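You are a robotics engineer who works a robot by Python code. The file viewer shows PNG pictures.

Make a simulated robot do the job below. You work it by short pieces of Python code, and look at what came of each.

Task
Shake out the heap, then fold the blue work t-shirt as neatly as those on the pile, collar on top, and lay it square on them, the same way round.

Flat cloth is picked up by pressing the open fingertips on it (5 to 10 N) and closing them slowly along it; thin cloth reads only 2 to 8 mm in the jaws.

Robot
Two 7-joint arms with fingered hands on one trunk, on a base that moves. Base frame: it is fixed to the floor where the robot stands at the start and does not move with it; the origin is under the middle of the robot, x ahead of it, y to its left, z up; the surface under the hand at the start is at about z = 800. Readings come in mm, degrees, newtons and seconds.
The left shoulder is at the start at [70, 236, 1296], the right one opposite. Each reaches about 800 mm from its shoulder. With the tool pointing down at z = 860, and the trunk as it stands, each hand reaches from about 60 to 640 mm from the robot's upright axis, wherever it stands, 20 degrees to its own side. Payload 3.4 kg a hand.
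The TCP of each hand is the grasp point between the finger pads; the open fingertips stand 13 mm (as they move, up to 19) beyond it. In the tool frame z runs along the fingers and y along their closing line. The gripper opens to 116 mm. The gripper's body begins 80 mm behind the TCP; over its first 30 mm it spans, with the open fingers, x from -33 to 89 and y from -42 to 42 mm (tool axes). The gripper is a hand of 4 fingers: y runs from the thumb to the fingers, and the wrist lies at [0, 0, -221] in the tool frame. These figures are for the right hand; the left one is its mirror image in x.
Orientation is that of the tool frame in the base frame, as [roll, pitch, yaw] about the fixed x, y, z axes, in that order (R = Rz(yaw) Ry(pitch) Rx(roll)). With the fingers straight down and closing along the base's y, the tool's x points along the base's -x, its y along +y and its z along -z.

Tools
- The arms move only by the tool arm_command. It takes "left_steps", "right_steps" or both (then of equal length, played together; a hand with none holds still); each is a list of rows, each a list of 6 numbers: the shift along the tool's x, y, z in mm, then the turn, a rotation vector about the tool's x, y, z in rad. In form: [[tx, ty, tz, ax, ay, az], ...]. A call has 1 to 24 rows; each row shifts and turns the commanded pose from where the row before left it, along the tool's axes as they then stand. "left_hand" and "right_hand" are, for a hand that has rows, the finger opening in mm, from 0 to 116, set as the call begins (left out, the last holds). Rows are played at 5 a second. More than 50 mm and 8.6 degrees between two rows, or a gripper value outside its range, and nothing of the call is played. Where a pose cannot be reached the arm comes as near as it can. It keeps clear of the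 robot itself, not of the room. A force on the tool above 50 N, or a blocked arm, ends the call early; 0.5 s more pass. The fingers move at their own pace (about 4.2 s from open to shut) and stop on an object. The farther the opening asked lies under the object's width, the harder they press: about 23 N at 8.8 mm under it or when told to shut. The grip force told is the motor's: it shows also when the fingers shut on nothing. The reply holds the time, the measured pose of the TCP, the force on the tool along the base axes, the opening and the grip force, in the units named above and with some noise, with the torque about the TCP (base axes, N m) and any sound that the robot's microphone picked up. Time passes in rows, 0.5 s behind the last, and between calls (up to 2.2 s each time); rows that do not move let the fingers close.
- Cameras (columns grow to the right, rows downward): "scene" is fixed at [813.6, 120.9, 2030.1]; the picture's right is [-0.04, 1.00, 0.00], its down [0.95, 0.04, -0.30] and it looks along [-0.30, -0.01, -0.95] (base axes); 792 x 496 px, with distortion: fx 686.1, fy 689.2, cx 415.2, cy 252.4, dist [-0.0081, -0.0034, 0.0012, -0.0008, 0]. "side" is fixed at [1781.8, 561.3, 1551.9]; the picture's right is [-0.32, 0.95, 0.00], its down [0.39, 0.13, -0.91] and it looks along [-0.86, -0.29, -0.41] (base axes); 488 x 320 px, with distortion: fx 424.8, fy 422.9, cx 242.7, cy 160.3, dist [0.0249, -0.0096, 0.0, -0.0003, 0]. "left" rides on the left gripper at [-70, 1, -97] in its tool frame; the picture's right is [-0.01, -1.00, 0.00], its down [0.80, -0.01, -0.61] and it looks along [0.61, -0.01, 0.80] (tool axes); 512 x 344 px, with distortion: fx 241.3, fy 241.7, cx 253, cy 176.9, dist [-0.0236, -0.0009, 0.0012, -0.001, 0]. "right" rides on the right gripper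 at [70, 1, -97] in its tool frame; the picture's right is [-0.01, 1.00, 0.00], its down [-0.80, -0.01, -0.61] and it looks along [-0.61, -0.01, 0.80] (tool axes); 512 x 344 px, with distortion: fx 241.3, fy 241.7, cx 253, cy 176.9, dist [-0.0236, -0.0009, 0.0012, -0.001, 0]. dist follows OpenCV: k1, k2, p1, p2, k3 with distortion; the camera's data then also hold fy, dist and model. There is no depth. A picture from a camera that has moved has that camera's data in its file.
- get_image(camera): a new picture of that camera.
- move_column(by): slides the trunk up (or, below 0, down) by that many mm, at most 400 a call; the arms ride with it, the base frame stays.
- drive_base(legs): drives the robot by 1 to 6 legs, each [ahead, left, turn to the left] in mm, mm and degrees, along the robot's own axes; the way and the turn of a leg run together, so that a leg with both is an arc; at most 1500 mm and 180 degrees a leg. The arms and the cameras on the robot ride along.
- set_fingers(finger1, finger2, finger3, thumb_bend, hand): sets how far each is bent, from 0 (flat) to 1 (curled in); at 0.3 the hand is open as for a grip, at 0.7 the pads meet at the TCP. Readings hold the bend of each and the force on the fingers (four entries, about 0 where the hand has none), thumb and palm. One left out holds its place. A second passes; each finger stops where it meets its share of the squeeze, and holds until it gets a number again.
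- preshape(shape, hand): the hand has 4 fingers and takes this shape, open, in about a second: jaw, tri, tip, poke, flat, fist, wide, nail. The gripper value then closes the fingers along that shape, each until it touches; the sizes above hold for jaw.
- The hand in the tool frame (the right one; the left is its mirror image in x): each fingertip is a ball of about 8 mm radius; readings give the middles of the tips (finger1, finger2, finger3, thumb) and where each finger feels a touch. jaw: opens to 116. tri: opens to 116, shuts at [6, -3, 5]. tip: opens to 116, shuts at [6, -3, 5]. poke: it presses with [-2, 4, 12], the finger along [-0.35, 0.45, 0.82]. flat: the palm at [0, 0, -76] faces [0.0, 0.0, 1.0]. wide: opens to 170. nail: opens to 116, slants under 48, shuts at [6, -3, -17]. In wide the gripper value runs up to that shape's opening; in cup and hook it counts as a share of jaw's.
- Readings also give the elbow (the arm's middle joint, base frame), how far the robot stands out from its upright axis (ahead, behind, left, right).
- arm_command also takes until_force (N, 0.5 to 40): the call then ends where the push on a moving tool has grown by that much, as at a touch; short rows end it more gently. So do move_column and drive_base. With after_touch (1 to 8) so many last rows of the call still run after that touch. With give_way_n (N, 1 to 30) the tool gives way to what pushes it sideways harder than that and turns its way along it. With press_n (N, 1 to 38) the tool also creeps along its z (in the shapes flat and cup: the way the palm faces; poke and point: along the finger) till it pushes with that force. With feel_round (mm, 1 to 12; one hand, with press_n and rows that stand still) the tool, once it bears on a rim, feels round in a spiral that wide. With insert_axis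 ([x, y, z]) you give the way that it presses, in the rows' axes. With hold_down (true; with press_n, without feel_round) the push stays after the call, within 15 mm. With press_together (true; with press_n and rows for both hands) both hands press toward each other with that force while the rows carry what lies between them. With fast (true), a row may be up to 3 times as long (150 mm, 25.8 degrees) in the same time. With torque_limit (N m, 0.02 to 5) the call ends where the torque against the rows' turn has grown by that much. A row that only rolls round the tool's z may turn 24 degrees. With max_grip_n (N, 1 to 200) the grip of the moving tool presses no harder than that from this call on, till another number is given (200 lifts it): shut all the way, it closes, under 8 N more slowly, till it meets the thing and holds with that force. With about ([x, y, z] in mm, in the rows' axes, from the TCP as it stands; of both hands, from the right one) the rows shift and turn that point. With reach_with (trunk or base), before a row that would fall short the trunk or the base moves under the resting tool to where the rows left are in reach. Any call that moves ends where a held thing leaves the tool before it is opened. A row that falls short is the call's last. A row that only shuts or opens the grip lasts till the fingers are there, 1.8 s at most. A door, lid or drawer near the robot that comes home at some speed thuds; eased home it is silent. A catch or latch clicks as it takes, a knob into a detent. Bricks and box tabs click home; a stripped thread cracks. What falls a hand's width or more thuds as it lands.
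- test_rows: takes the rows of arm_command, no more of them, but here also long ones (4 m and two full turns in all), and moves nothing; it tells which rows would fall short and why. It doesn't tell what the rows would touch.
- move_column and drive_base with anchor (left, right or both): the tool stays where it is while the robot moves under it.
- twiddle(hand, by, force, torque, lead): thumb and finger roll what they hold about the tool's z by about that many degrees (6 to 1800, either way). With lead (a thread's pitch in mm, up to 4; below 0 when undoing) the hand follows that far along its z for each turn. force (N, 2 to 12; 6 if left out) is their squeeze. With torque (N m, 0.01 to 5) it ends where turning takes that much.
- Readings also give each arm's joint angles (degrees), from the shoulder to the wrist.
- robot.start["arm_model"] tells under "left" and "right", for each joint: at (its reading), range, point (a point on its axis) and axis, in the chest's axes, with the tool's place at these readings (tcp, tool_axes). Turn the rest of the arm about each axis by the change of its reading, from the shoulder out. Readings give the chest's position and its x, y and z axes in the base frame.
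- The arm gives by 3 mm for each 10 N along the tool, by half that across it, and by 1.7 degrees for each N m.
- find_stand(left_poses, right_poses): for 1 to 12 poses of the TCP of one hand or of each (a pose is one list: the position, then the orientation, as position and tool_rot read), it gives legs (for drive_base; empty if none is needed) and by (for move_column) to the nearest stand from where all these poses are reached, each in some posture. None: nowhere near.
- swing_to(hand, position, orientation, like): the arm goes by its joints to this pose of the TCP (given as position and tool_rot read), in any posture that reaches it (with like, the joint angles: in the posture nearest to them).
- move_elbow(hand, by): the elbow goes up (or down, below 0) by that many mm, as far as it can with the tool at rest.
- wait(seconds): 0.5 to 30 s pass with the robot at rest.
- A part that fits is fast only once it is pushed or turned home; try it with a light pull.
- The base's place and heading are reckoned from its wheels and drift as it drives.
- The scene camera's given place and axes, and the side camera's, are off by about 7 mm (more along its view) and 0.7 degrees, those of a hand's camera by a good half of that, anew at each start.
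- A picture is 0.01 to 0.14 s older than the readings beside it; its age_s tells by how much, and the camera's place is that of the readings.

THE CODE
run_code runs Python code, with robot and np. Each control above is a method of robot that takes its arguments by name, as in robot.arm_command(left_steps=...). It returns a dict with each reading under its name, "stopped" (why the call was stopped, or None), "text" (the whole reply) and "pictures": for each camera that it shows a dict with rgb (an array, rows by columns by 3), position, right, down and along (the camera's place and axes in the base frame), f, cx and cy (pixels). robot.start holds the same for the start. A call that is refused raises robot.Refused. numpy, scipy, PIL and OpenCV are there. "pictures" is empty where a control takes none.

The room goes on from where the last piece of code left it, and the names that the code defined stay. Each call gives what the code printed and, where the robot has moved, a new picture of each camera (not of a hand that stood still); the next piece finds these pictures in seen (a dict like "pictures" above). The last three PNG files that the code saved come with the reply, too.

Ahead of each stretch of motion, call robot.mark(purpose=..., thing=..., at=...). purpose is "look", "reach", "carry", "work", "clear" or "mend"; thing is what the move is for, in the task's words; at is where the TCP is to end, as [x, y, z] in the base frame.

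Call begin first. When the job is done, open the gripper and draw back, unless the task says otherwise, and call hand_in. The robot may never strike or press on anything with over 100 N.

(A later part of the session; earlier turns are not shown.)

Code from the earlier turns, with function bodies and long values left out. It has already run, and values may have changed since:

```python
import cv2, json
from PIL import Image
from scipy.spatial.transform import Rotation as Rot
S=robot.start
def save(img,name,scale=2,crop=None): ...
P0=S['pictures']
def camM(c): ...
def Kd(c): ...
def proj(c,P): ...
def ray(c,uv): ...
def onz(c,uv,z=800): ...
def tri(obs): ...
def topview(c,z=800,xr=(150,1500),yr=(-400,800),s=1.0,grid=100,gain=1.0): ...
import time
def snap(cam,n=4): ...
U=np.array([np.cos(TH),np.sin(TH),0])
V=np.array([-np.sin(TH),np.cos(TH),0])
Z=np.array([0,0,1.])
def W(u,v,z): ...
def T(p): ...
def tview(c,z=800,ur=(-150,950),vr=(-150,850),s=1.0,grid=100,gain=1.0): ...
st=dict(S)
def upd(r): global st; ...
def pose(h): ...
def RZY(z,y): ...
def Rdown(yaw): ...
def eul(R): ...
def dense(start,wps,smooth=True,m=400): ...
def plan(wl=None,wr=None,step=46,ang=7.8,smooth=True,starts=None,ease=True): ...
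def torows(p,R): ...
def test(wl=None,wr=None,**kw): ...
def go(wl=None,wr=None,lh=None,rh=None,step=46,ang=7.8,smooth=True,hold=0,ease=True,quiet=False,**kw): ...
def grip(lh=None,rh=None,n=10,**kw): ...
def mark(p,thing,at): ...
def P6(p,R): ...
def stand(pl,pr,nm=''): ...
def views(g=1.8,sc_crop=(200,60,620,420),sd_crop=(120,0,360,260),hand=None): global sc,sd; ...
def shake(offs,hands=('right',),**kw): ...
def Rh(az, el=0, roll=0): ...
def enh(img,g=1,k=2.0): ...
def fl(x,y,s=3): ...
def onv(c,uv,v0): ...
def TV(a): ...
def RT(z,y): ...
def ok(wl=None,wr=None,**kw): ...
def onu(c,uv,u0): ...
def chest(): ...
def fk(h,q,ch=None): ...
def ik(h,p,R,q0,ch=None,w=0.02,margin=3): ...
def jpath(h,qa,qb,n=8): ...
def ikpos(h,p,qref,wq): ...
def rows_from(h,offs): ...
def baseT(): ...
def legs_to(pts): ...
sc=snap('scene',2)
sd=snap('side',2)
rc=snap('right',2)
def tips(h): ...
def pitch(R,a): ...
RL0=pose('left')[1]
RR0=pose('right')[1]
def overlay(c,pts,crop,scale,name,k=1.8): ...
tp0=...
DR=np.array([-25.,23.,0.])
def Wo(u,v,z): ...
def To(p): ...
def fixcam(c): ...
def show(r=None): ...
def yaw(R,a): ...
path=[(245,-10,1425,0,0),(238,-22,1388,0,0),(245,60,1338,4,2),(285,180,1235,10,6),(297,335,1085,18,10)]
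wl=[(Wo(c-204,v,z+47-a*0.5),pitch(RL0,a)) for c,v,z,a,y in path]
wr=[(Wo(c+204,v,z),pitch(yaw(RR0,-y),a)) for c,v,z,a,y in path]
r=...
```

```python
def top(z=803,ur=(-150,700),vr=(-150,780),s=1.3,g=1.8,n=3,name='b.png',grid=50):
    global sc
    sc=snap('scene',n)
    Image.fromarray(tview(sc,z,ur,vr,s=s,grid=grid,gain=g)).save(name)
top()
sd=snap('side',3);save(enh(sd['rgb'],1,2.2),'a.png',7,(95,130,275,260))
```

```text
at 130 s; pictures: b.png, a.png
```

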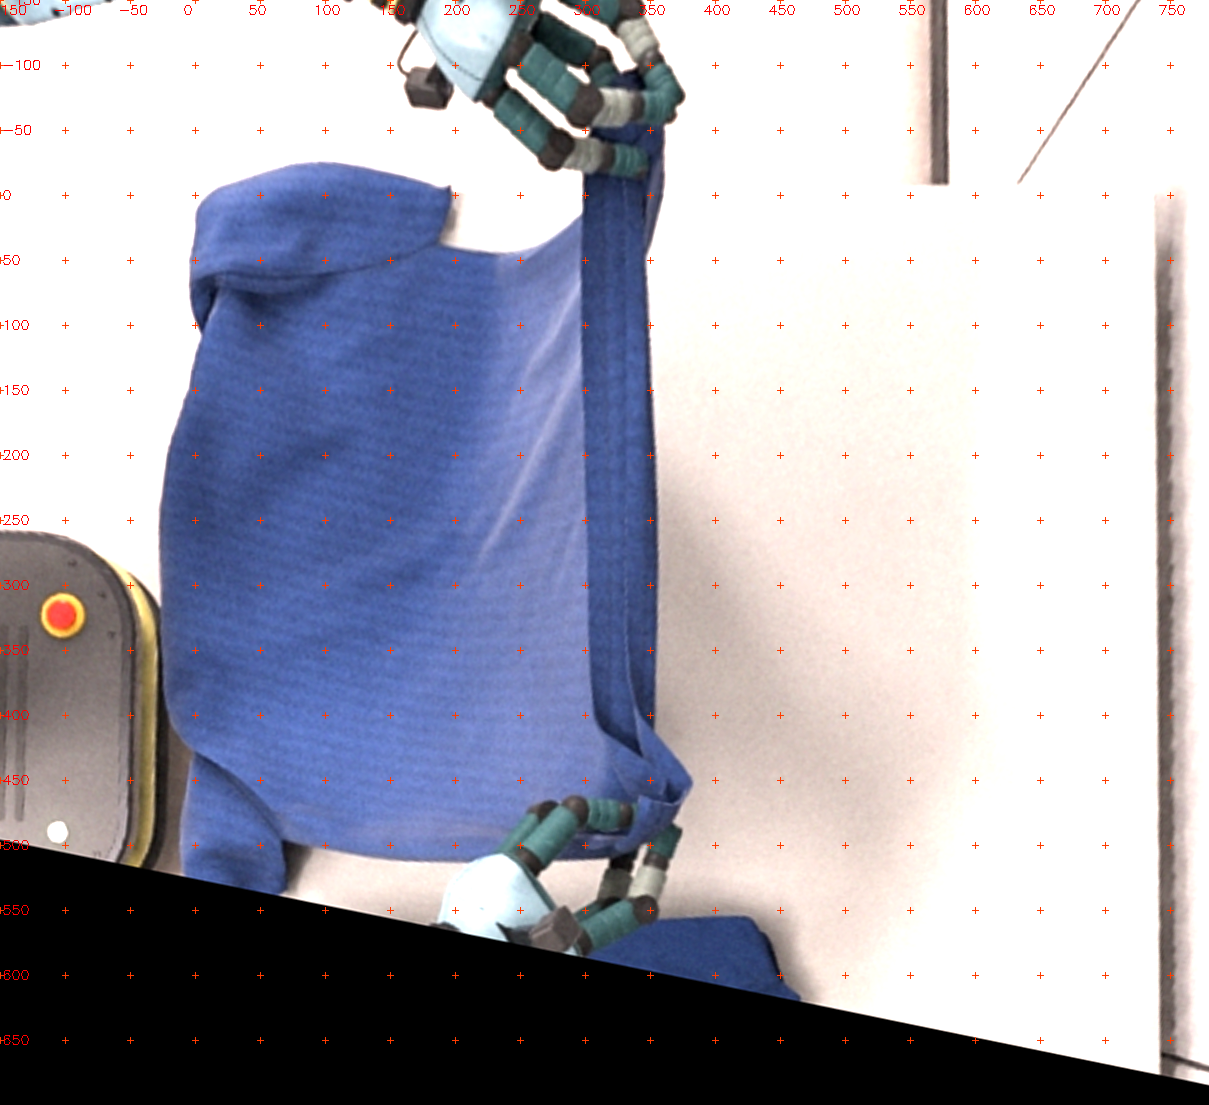

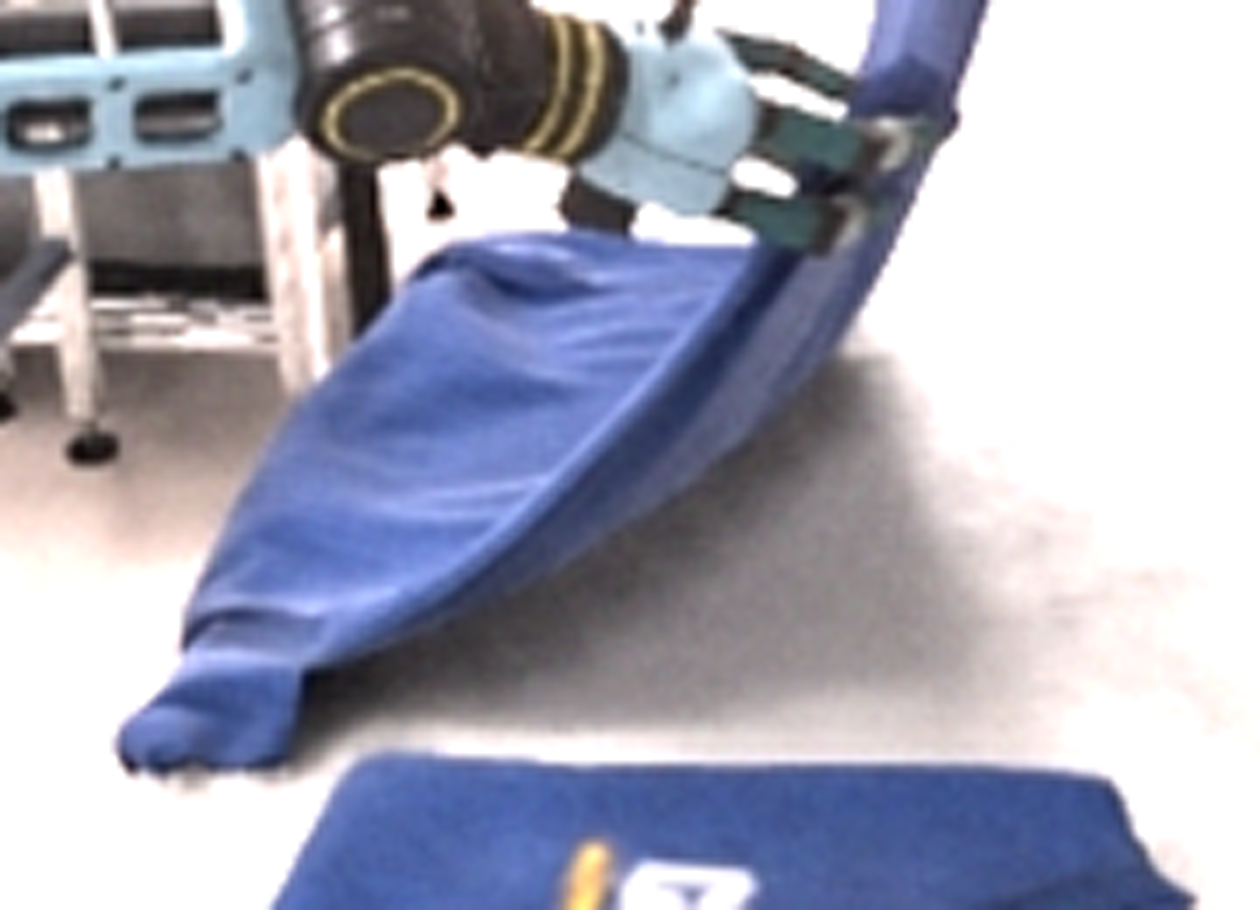

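```python
def drive_to(u,v,h=90,**kw):
    L=legs_to([(u-DR[0],v-DR[1],h)]);r=upd(robot.drive_base(legs=L,**kw));show(r);return r
mark('work','lay the t-shirt flat',pose('right')[0])
t=time.time()
r=drive_to(382,-105,90,anchor='both');print(time.time()-t)
```

```text
t 133.0 stopped None base [ 361.  -338.7   89.2] chest z 1207.4
  left [  94.   335.9 1122. ] z [ 42  86 -28] F [ 4.9 -2.6  1.8] w 0.0 gf 22.9 elb [ -31. -123. 1037.] q [ 33  37  -6  96  61 -51 -88]
  right [ 501.6  335.7 1084.7] z [-57  72 -41] F [-4.3  3.5 -0.2] w 0.0 gf 23.3 elb [ 785.  -75. 1251.] q [ 106   47 -118   90  -74    9  -83]
  >> ['cut short: leg 1']
36.5230872631073
at 133 s; pictures: scene, side
```

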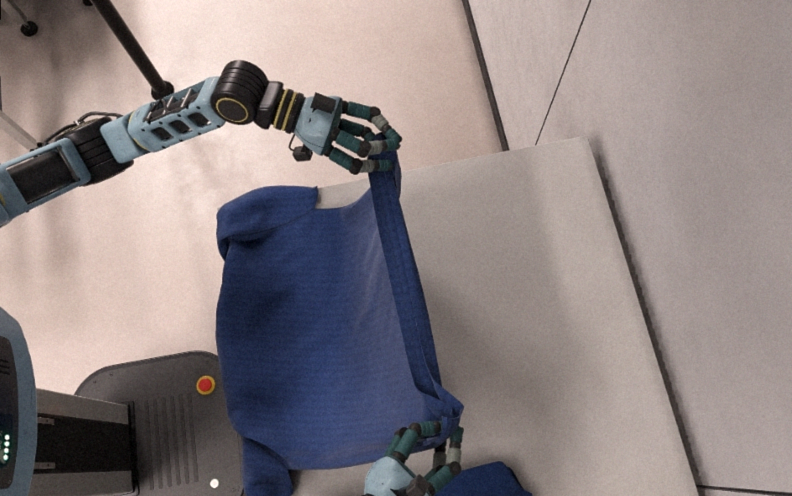

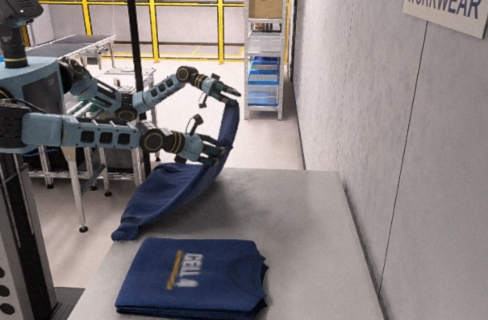

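```python
print(r['text'][:200])
r=upd(robot.move_elbow(hand='right',by=-170));show(r)
if abs(st['right_joint angles'][5])>25:
    r=drive_to(382,-105,90,anchor='both')
```

```text
time_s: 133.0
left_position: [400.9, 52.2, 1122.0]
left_tool_rot: [133.3, -66.0, 127.0]
left_contact_force: [5.4, -1.4, 1.8]
left_torque: [-0.38, 0.13, 0.58]
left_grip_width: 0.0
left_finger_force: 22
t 136.7 stopped None base [ 361.  -338.8   89.2] chest z 1206.4
  left [  94.5  336.8 1121.4] z [ 42  86 -28] F [ 5.2 -2.8  2.1] w 0.0 gf 22.7 elb [ -30. -122. 1036.] q [ 33  36  -6  96  60 -52 -88]
  right [ 500.7  336.1 1083.5] z [-57  71 -41] F [-3.5  3.  -0.3] w 0.0 gf 23.2 elb [ 755.  -85. 1082.] q [  51   38  -39   89 -113   46  -88]
t 141.7 stopped None base [ 379.6 -148.    89.6] chest z 1207.3
  left [  95.6  340.6 1121.5] z [ 43  86 -28] F [ 5.4 -2.9  2.3] w 0.0 gf 23.1 elb [ -36.  -93. 1001.] q [-11  38  29 137  69 -57 -83]
  right [ 502.1  339.1 1083.8] z [-57  71 -41] F [-3.7  3.3 -0.3] w 0.0 gf 23.0 elb [ 859.   -6. 1098.] q [  23   64  -26  138 -131   44  -53]
  >> ['cut short: leg 1']
at 142 s; pictures: scene, left, side
```

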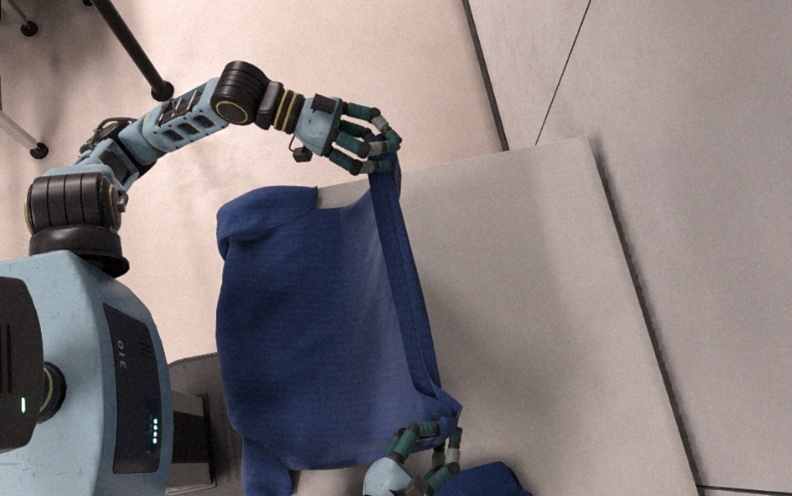

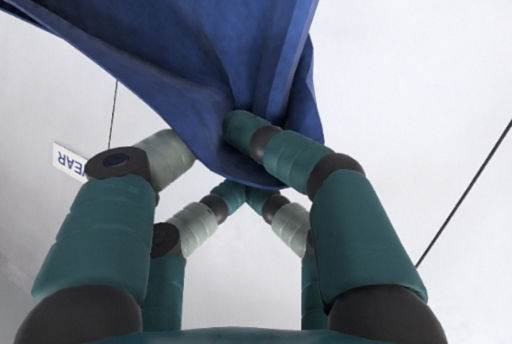

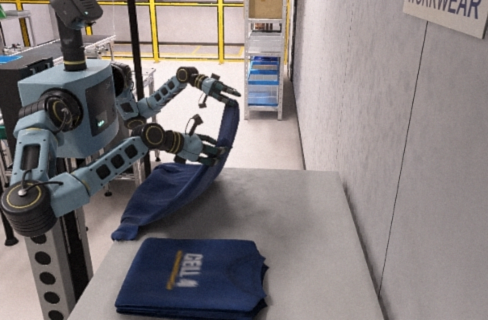

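```python
path=[(290,450,985,24,10,36),(284,530,900,28,10,28),(282,562,858,30,10,20)]
wl=[(Wo(c-205,v+8,z+dz),pitch(RL0,a+10)) for c,v,z,a,y,dz in path]
wr=[(Wo(c+205,v,z),pitch(yaw(RR0,-y),a)) for c,v,z,a,y,dz in path]
mark('work','lay the t-shirt flat',wr[-1][0])
if ok(wl,wr): r=go(wl,wr,step=40)
```

```text
rows 9 ['every row is in reach']
t 144.4 stopped None base [ 379.6 -148.    89.6] chest z 1206.9
  left [ 76.7 570.2 878.6] z [ 42  70 -58] F [ 5.7 -2.3  3.2] w 0.0 gf 22.8 elb [  36.  114. 1043.] q [  43   25  -14   47   70  -49 -116]
  right [486.1 562.7 858.3] z [-56  61 -55] F [-3.8  2.1 -0.1] w 0.0 gf 23.0 elb [ 683.  134. 1046.] q [  49   18  -46   48  -97   34 -118]
at 145 s; pictures: scene, right, left, side
```

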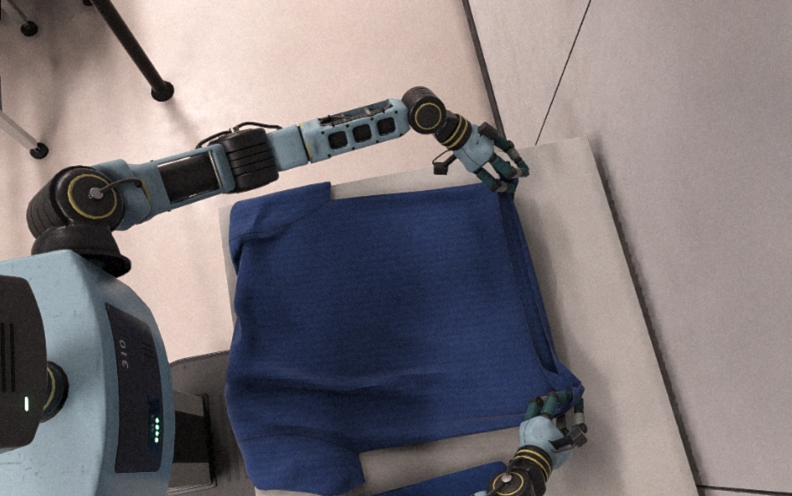

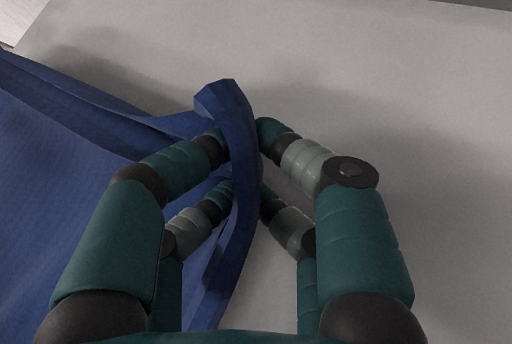

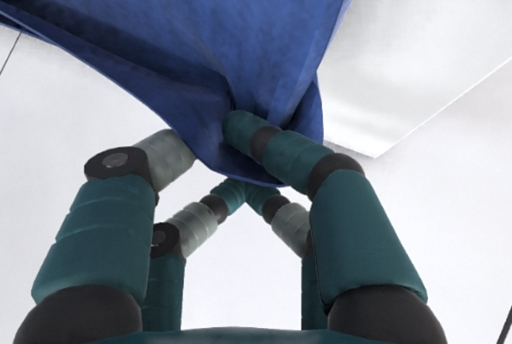

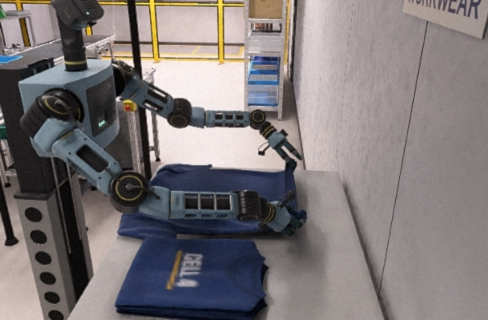

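```python
top(g=2.0)
sd=snap('side',3);save(enh(sd['rgb'],1,2.2),'a.png',7,(105,135,325,260))
```

```text
at 145 s; pictures: b.png, a.png
```

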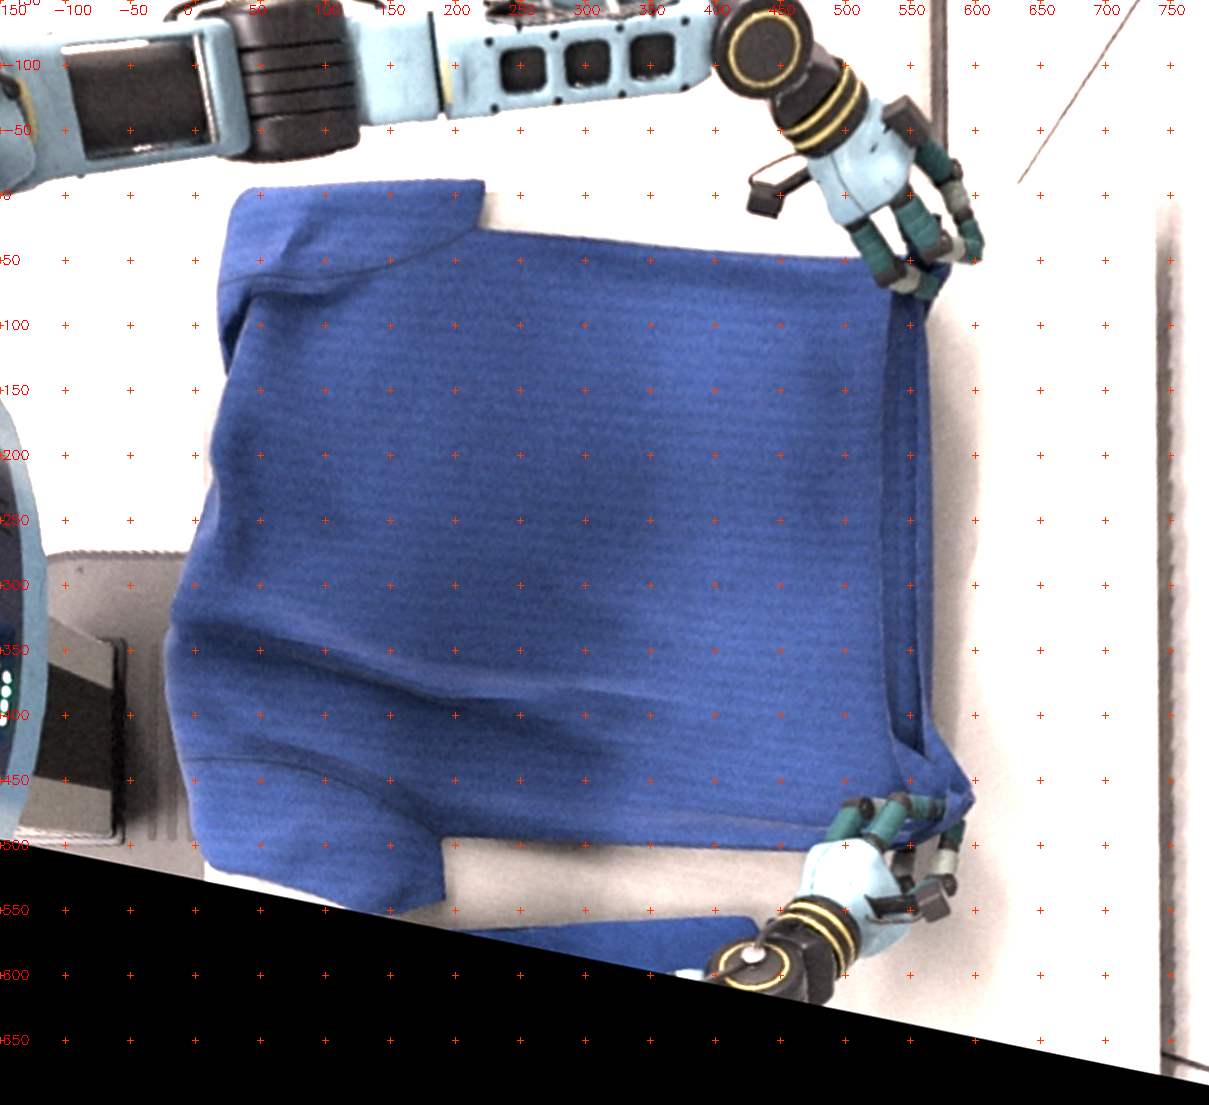

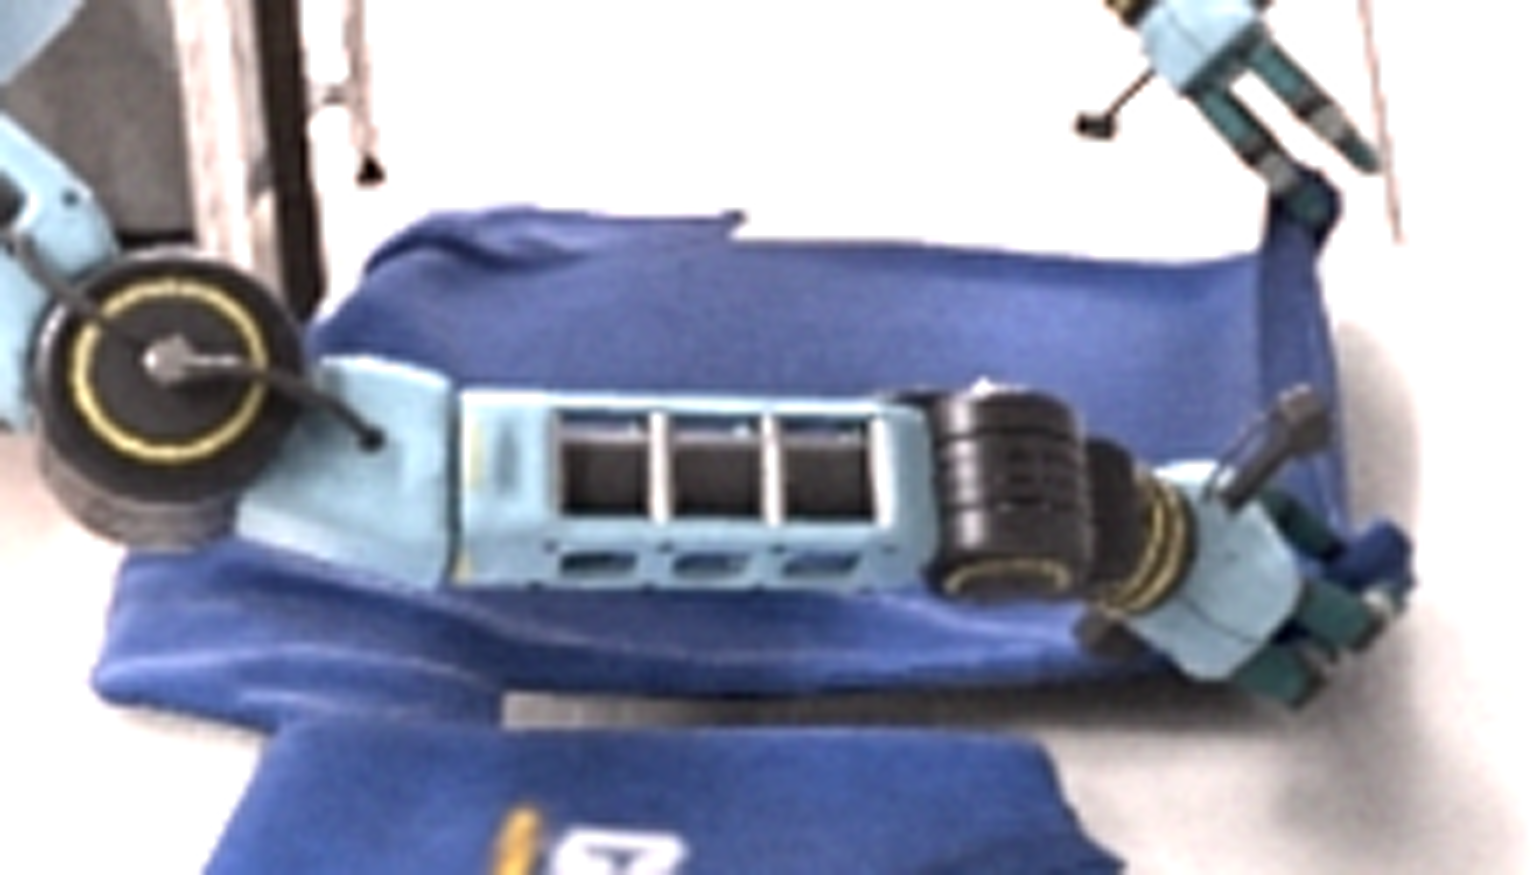

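```python
def Rd(yw=0,tf=0,ts=0):
    # fingers down, tool x toward the wall, closing along u; yw turns it, tf leans the tips toward the wall, ts toward +u
    return Rot.from_rotvec(U*np.radians(tf))*Rot.from_rotvec(-V*np.radians(ts))*yaw(RT([0,0,-1],[1,0,0]),yw)
print(Rd().apply([1,0,0])@np.c_[U,V,Z],Rd(0,30,0).apply([0,0,1])@np.c_[U,V,Z],Rd(0,0,30).apply([0,0,1])@np.c_[U,V,Z])
pl,Rl=pose('left');pr,Rr=pose('right')
wl=[(pl+TV([-18,-5,45]),Rl),(Wo(20,400,960),Rd(0,25,10)),(Wo(10,160,960),Rd(0,10,0))]
wr=[(pr+TV([42,-20,35]),Rr),(Wo(560,400,970),Rd(-15,25,-15)),(Wo(560,160,970),Rd(0,10,0))]
if ok(wl,wr):
    mark('clear','hem of the t-shirt',wr[-1][0])
    r=grip(lh=50,rh=50,n=5)
    r=go(wl,wr)
```

```text
[0. 1. 0.] [ 0.   0.5 -0.9] [ 0.5 -0.  -0.9]
rows 13 ['right hand would fall short: row 12, 13 (row 12: joint 4 at its end (1 is at the shoulder); short by 13.0 mm and 1.0 degrees; the last pose is in reach with the trunk moved by 100.0 mm; with reach_with the robot looks for a place from which the rows are in reach)']
at 145 s; pictures: scene, side
```

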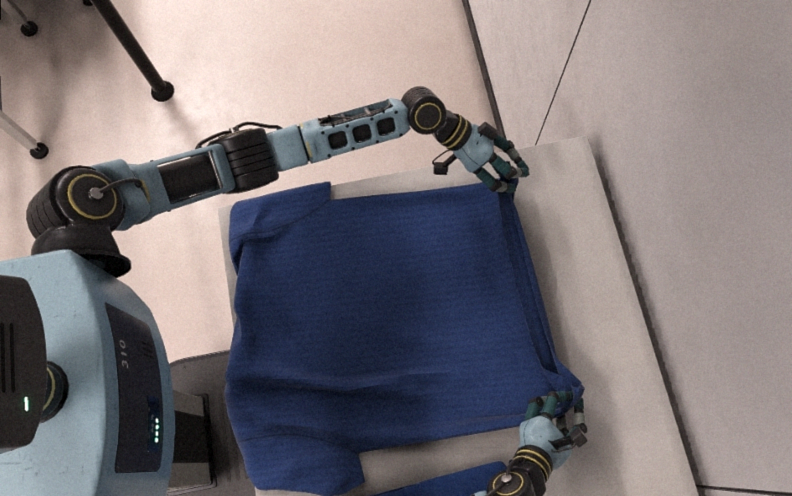

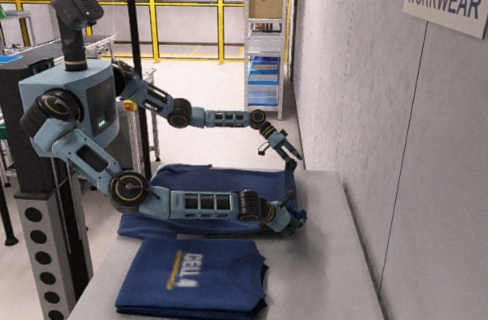

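```python
wl=[(pl+TV([-18,-5,45]),Rl),(Wo(20,400,905),Rd(0,15,0))]
wr=[(pr+TV([42,-20,35]),Rr),(Wo(550,400,915),Rd(0,15,0))]
if ok(wl,wr):
    mark('clear','hem of the t-shirt',wr[-1][0])
    r=grip(lh=50,rh=50,n=5)
    r=go(wl,wr)
```

```text
rows 9 ['every row is in reach']
t 147.3 stopped None base [ 379.6 -148.    89.6] chest z 1206.9
  left [ 76.4 570.9 878.5] z [ 42  70 -58] F [ 3.2 -2.2  3.7] w 50.2 gf 0.0 elb [  36.  114. 1043.] q [  43   25  -14   46   70  -49 -116]
  right [487.  562.9 857.6] z [-56  61 -55] F [-0.6  2.8  0. ] w 50.8 gf 0.0 elb [ 684.  134. 1046.] q [  49   18  -46   48  -97   34 -118]
t 150.5 stopped None base [ 379.6 -148.    89.6] chest z 1207.4
  left [ 20.6 399.5 905.5] z [  0  26 -97] F [ 3.  -2.2  0.4] w 50.2 gf 0.2 elb [ -53.   49. 1064.] q [ 34  49 -26  92  51 -90 -72]
  right [549.4 400.1 914.9] z [  0  26 -97] F [ 0.1  1.6 -1.3] w 50.6 gf 0.1 elb [ 760.  124. 1087.] q [  56   36  -59   96 -128   91  -42]
at 151 s; pictures: scene, right, left, side
```

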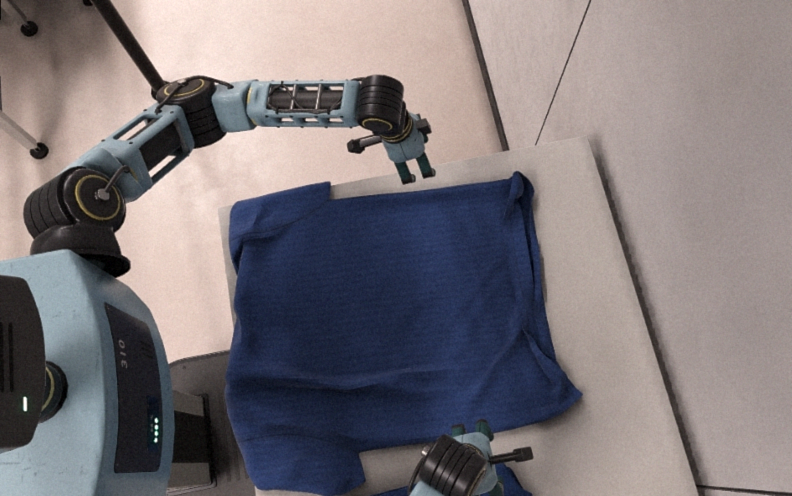

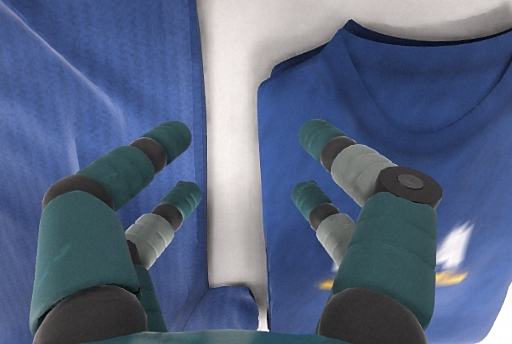

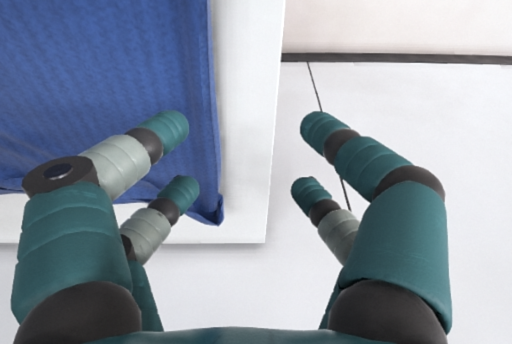

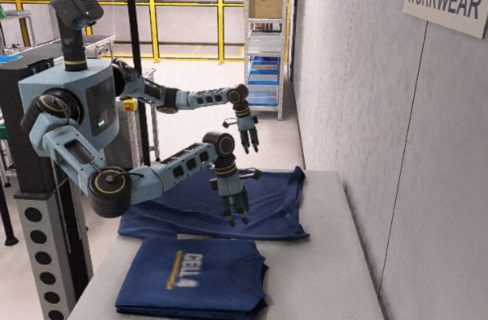

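```python
rcP=fixcam(seen['right'])
mark('reach','sleeves of the t-shirt',Wo(550,190,985))
r=upd(robot.move_column(by=70))
r=drive_to(380,-358,89.6)
top(g=2.0)
sd=snap('side',3);save(enh(sd['rgb'],1,2.2),'a.png',7,(105,135,325,260))
rc=fixcam(snap('right',2));lc=fixcam(snap('left',2))
Image.fromarray(np.vstack([cv2.resize(enh(c['rgb'],1,1.6),None,fx=2,fy=2,interpolation=cv2.INTER_CUBIC) for c in (lc,rc)])).save('c.png')
```

```text
t 154.0 stopped None base [ 382.8 -360.8   89.9] chest z 1278.1
  left [ 20.5 181.1 976.6] z [  0  26 -97] F [ 2.6 -2.5 -0.5] w 50.2 gf 0.0 elb [ -50. -168. 1133.] q [ 33  49 -25  92  51 -90 -72]
  right [549.9 183.5 985.9] z [  0  26 -97] F [-0.5  1.8 -1.5] w 50.6 gf 0.2 elb [ 761.  -92. 1158.] q [  56   36  -59   96 -128   91  -42]
at 154 s; pictures: scene, right, left, side, b.png, a.png, c.png
```

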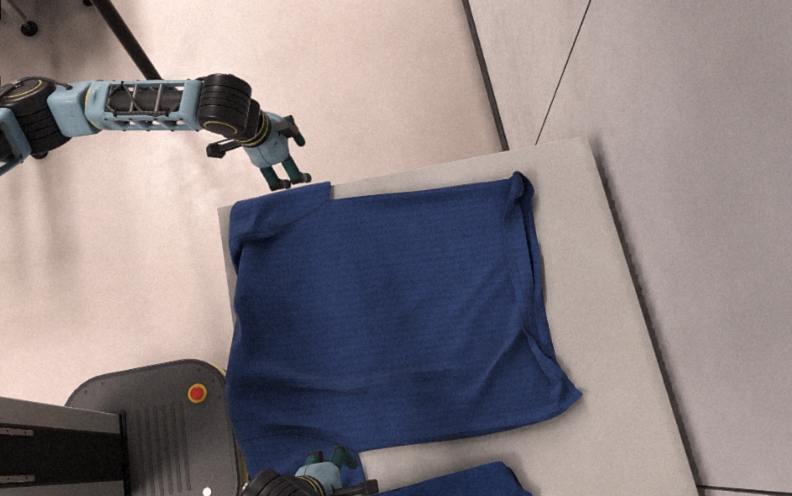

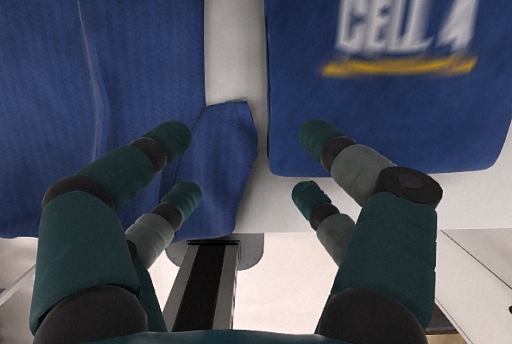

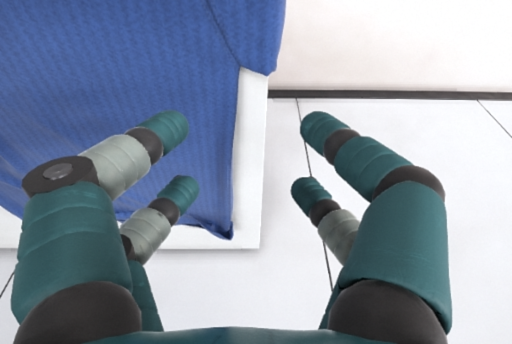

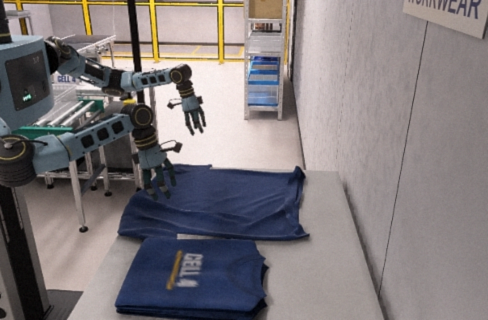

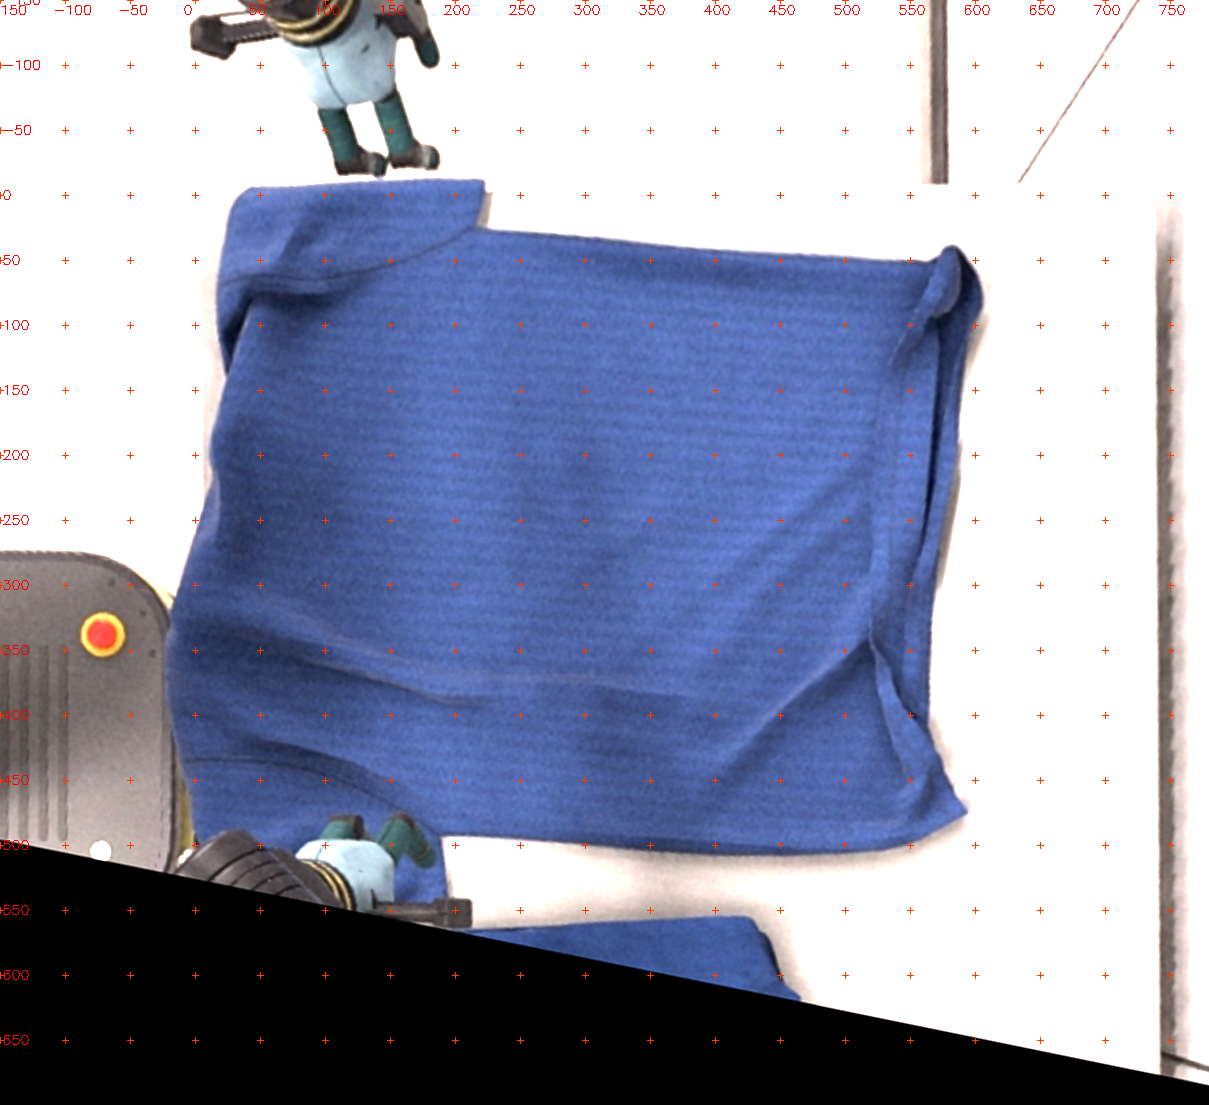

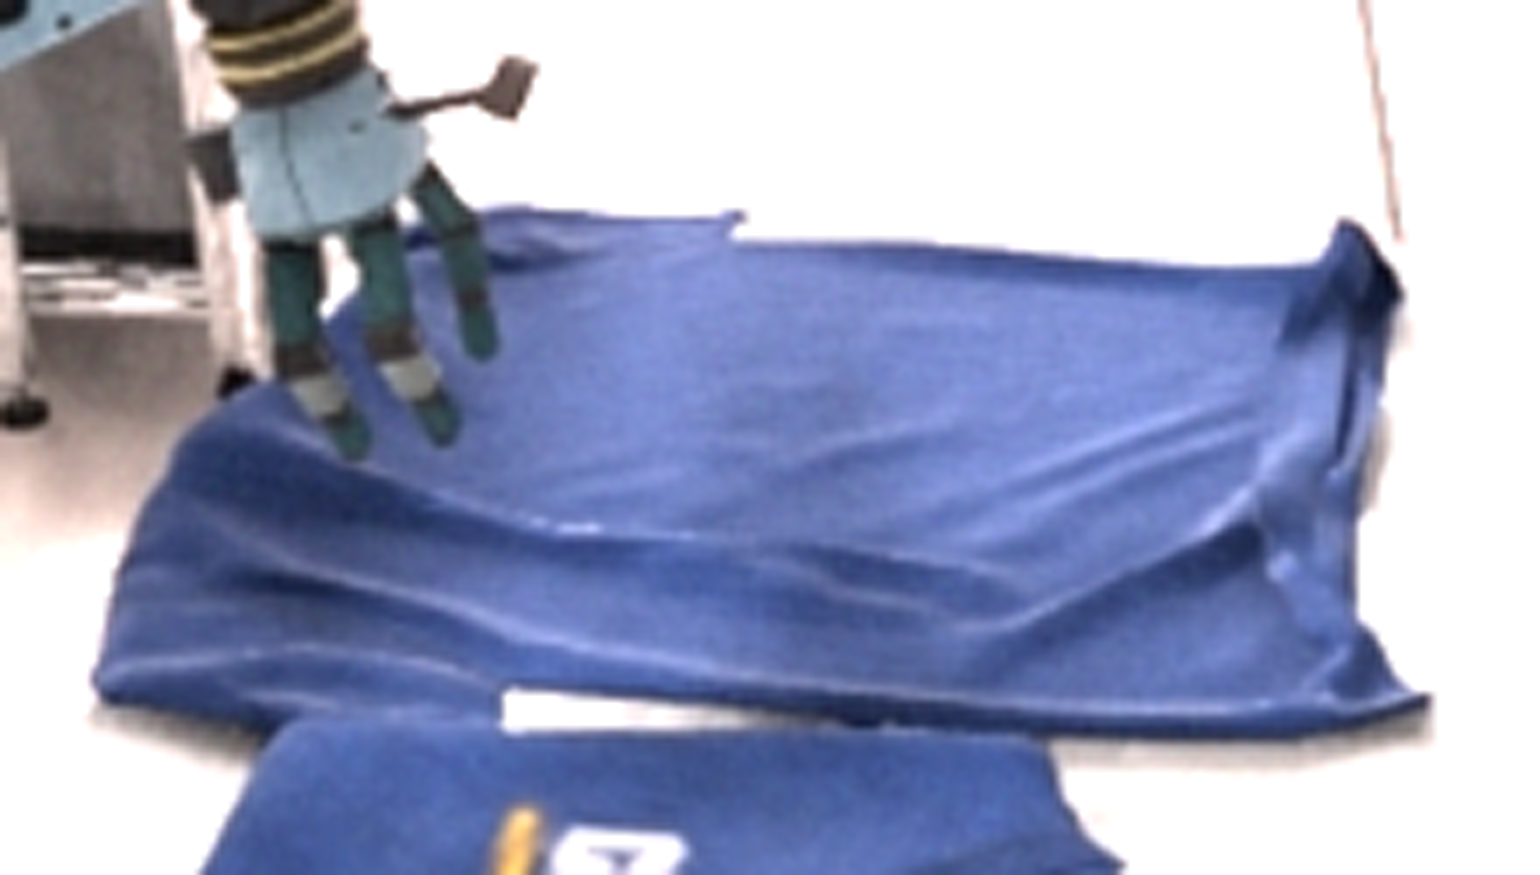

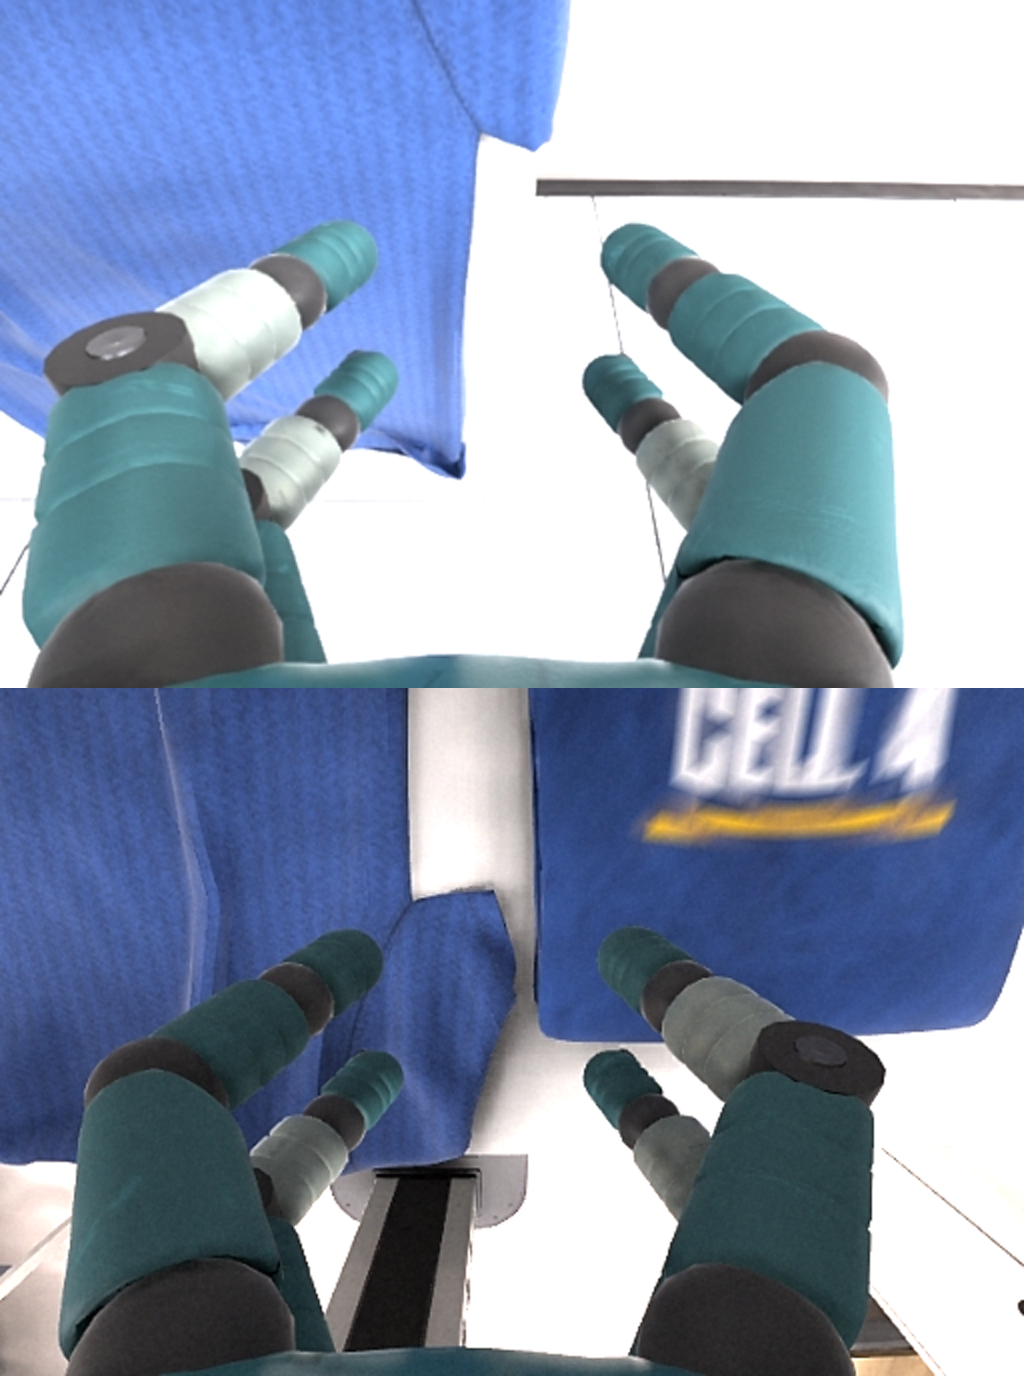

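```python
def tipsT(h): return tips(h)+TV(DR)
a=overlay(sc,tipsT('left'),(240,130,340,210),7,None,1.4);b=overlay(sc,tipsT('right'),(280,416,380,496),7,None,1.4)
c=overlay(sd,tipsT('left'),(160,90,230,146),10,None,1.4);d=overlay(sd,tipsT('right'),(125,160,195,216),10,None,1.4)
Image.fromarray(np.vstack([np.hstack([a,b]),np.hstack([c,d])])).save('a.png')
Image.fromarray(np.hstack([tview(rc,803,(350,700),(-60,300),s=2,grid=50,gain=1.8),tview(sc,803,(350,700),(-60,300),s=2,grid=50,gain=1.8)])).save('b.png')
print('armpit R',T(onz(rc,[206,107],806)),'scene',T(onz(sc,[358,452],806)))
print('armpit L',T(onz(lc,[240,67],806)),'scene',T(onz(sc,[333,199],806)))
print('table end by left',T(onz(lc,[[267,100],[262,200],[259,249]])),'front edge by right',T(onz(rc,[[270,233],[440,229],[505,228]])))
```

```text
armpit R [494.4 194.2 806. ] scene [492.6 190.  806. ]
armpit L [ 34.4 218.1 806. ] scene [ 26.7 223.6 806. ]
table end by left [[  3.1 262.3 800. ]
 [ -0.5 488.3 800. ]
 [ -3.3 743.  800. ]] front edge by right [[573.3  13.6 800. ]
 [827.3  17.5 800. ]
 [929.9  17.4 800. ]]
at 154 s; pictures: a.png, b.png
```

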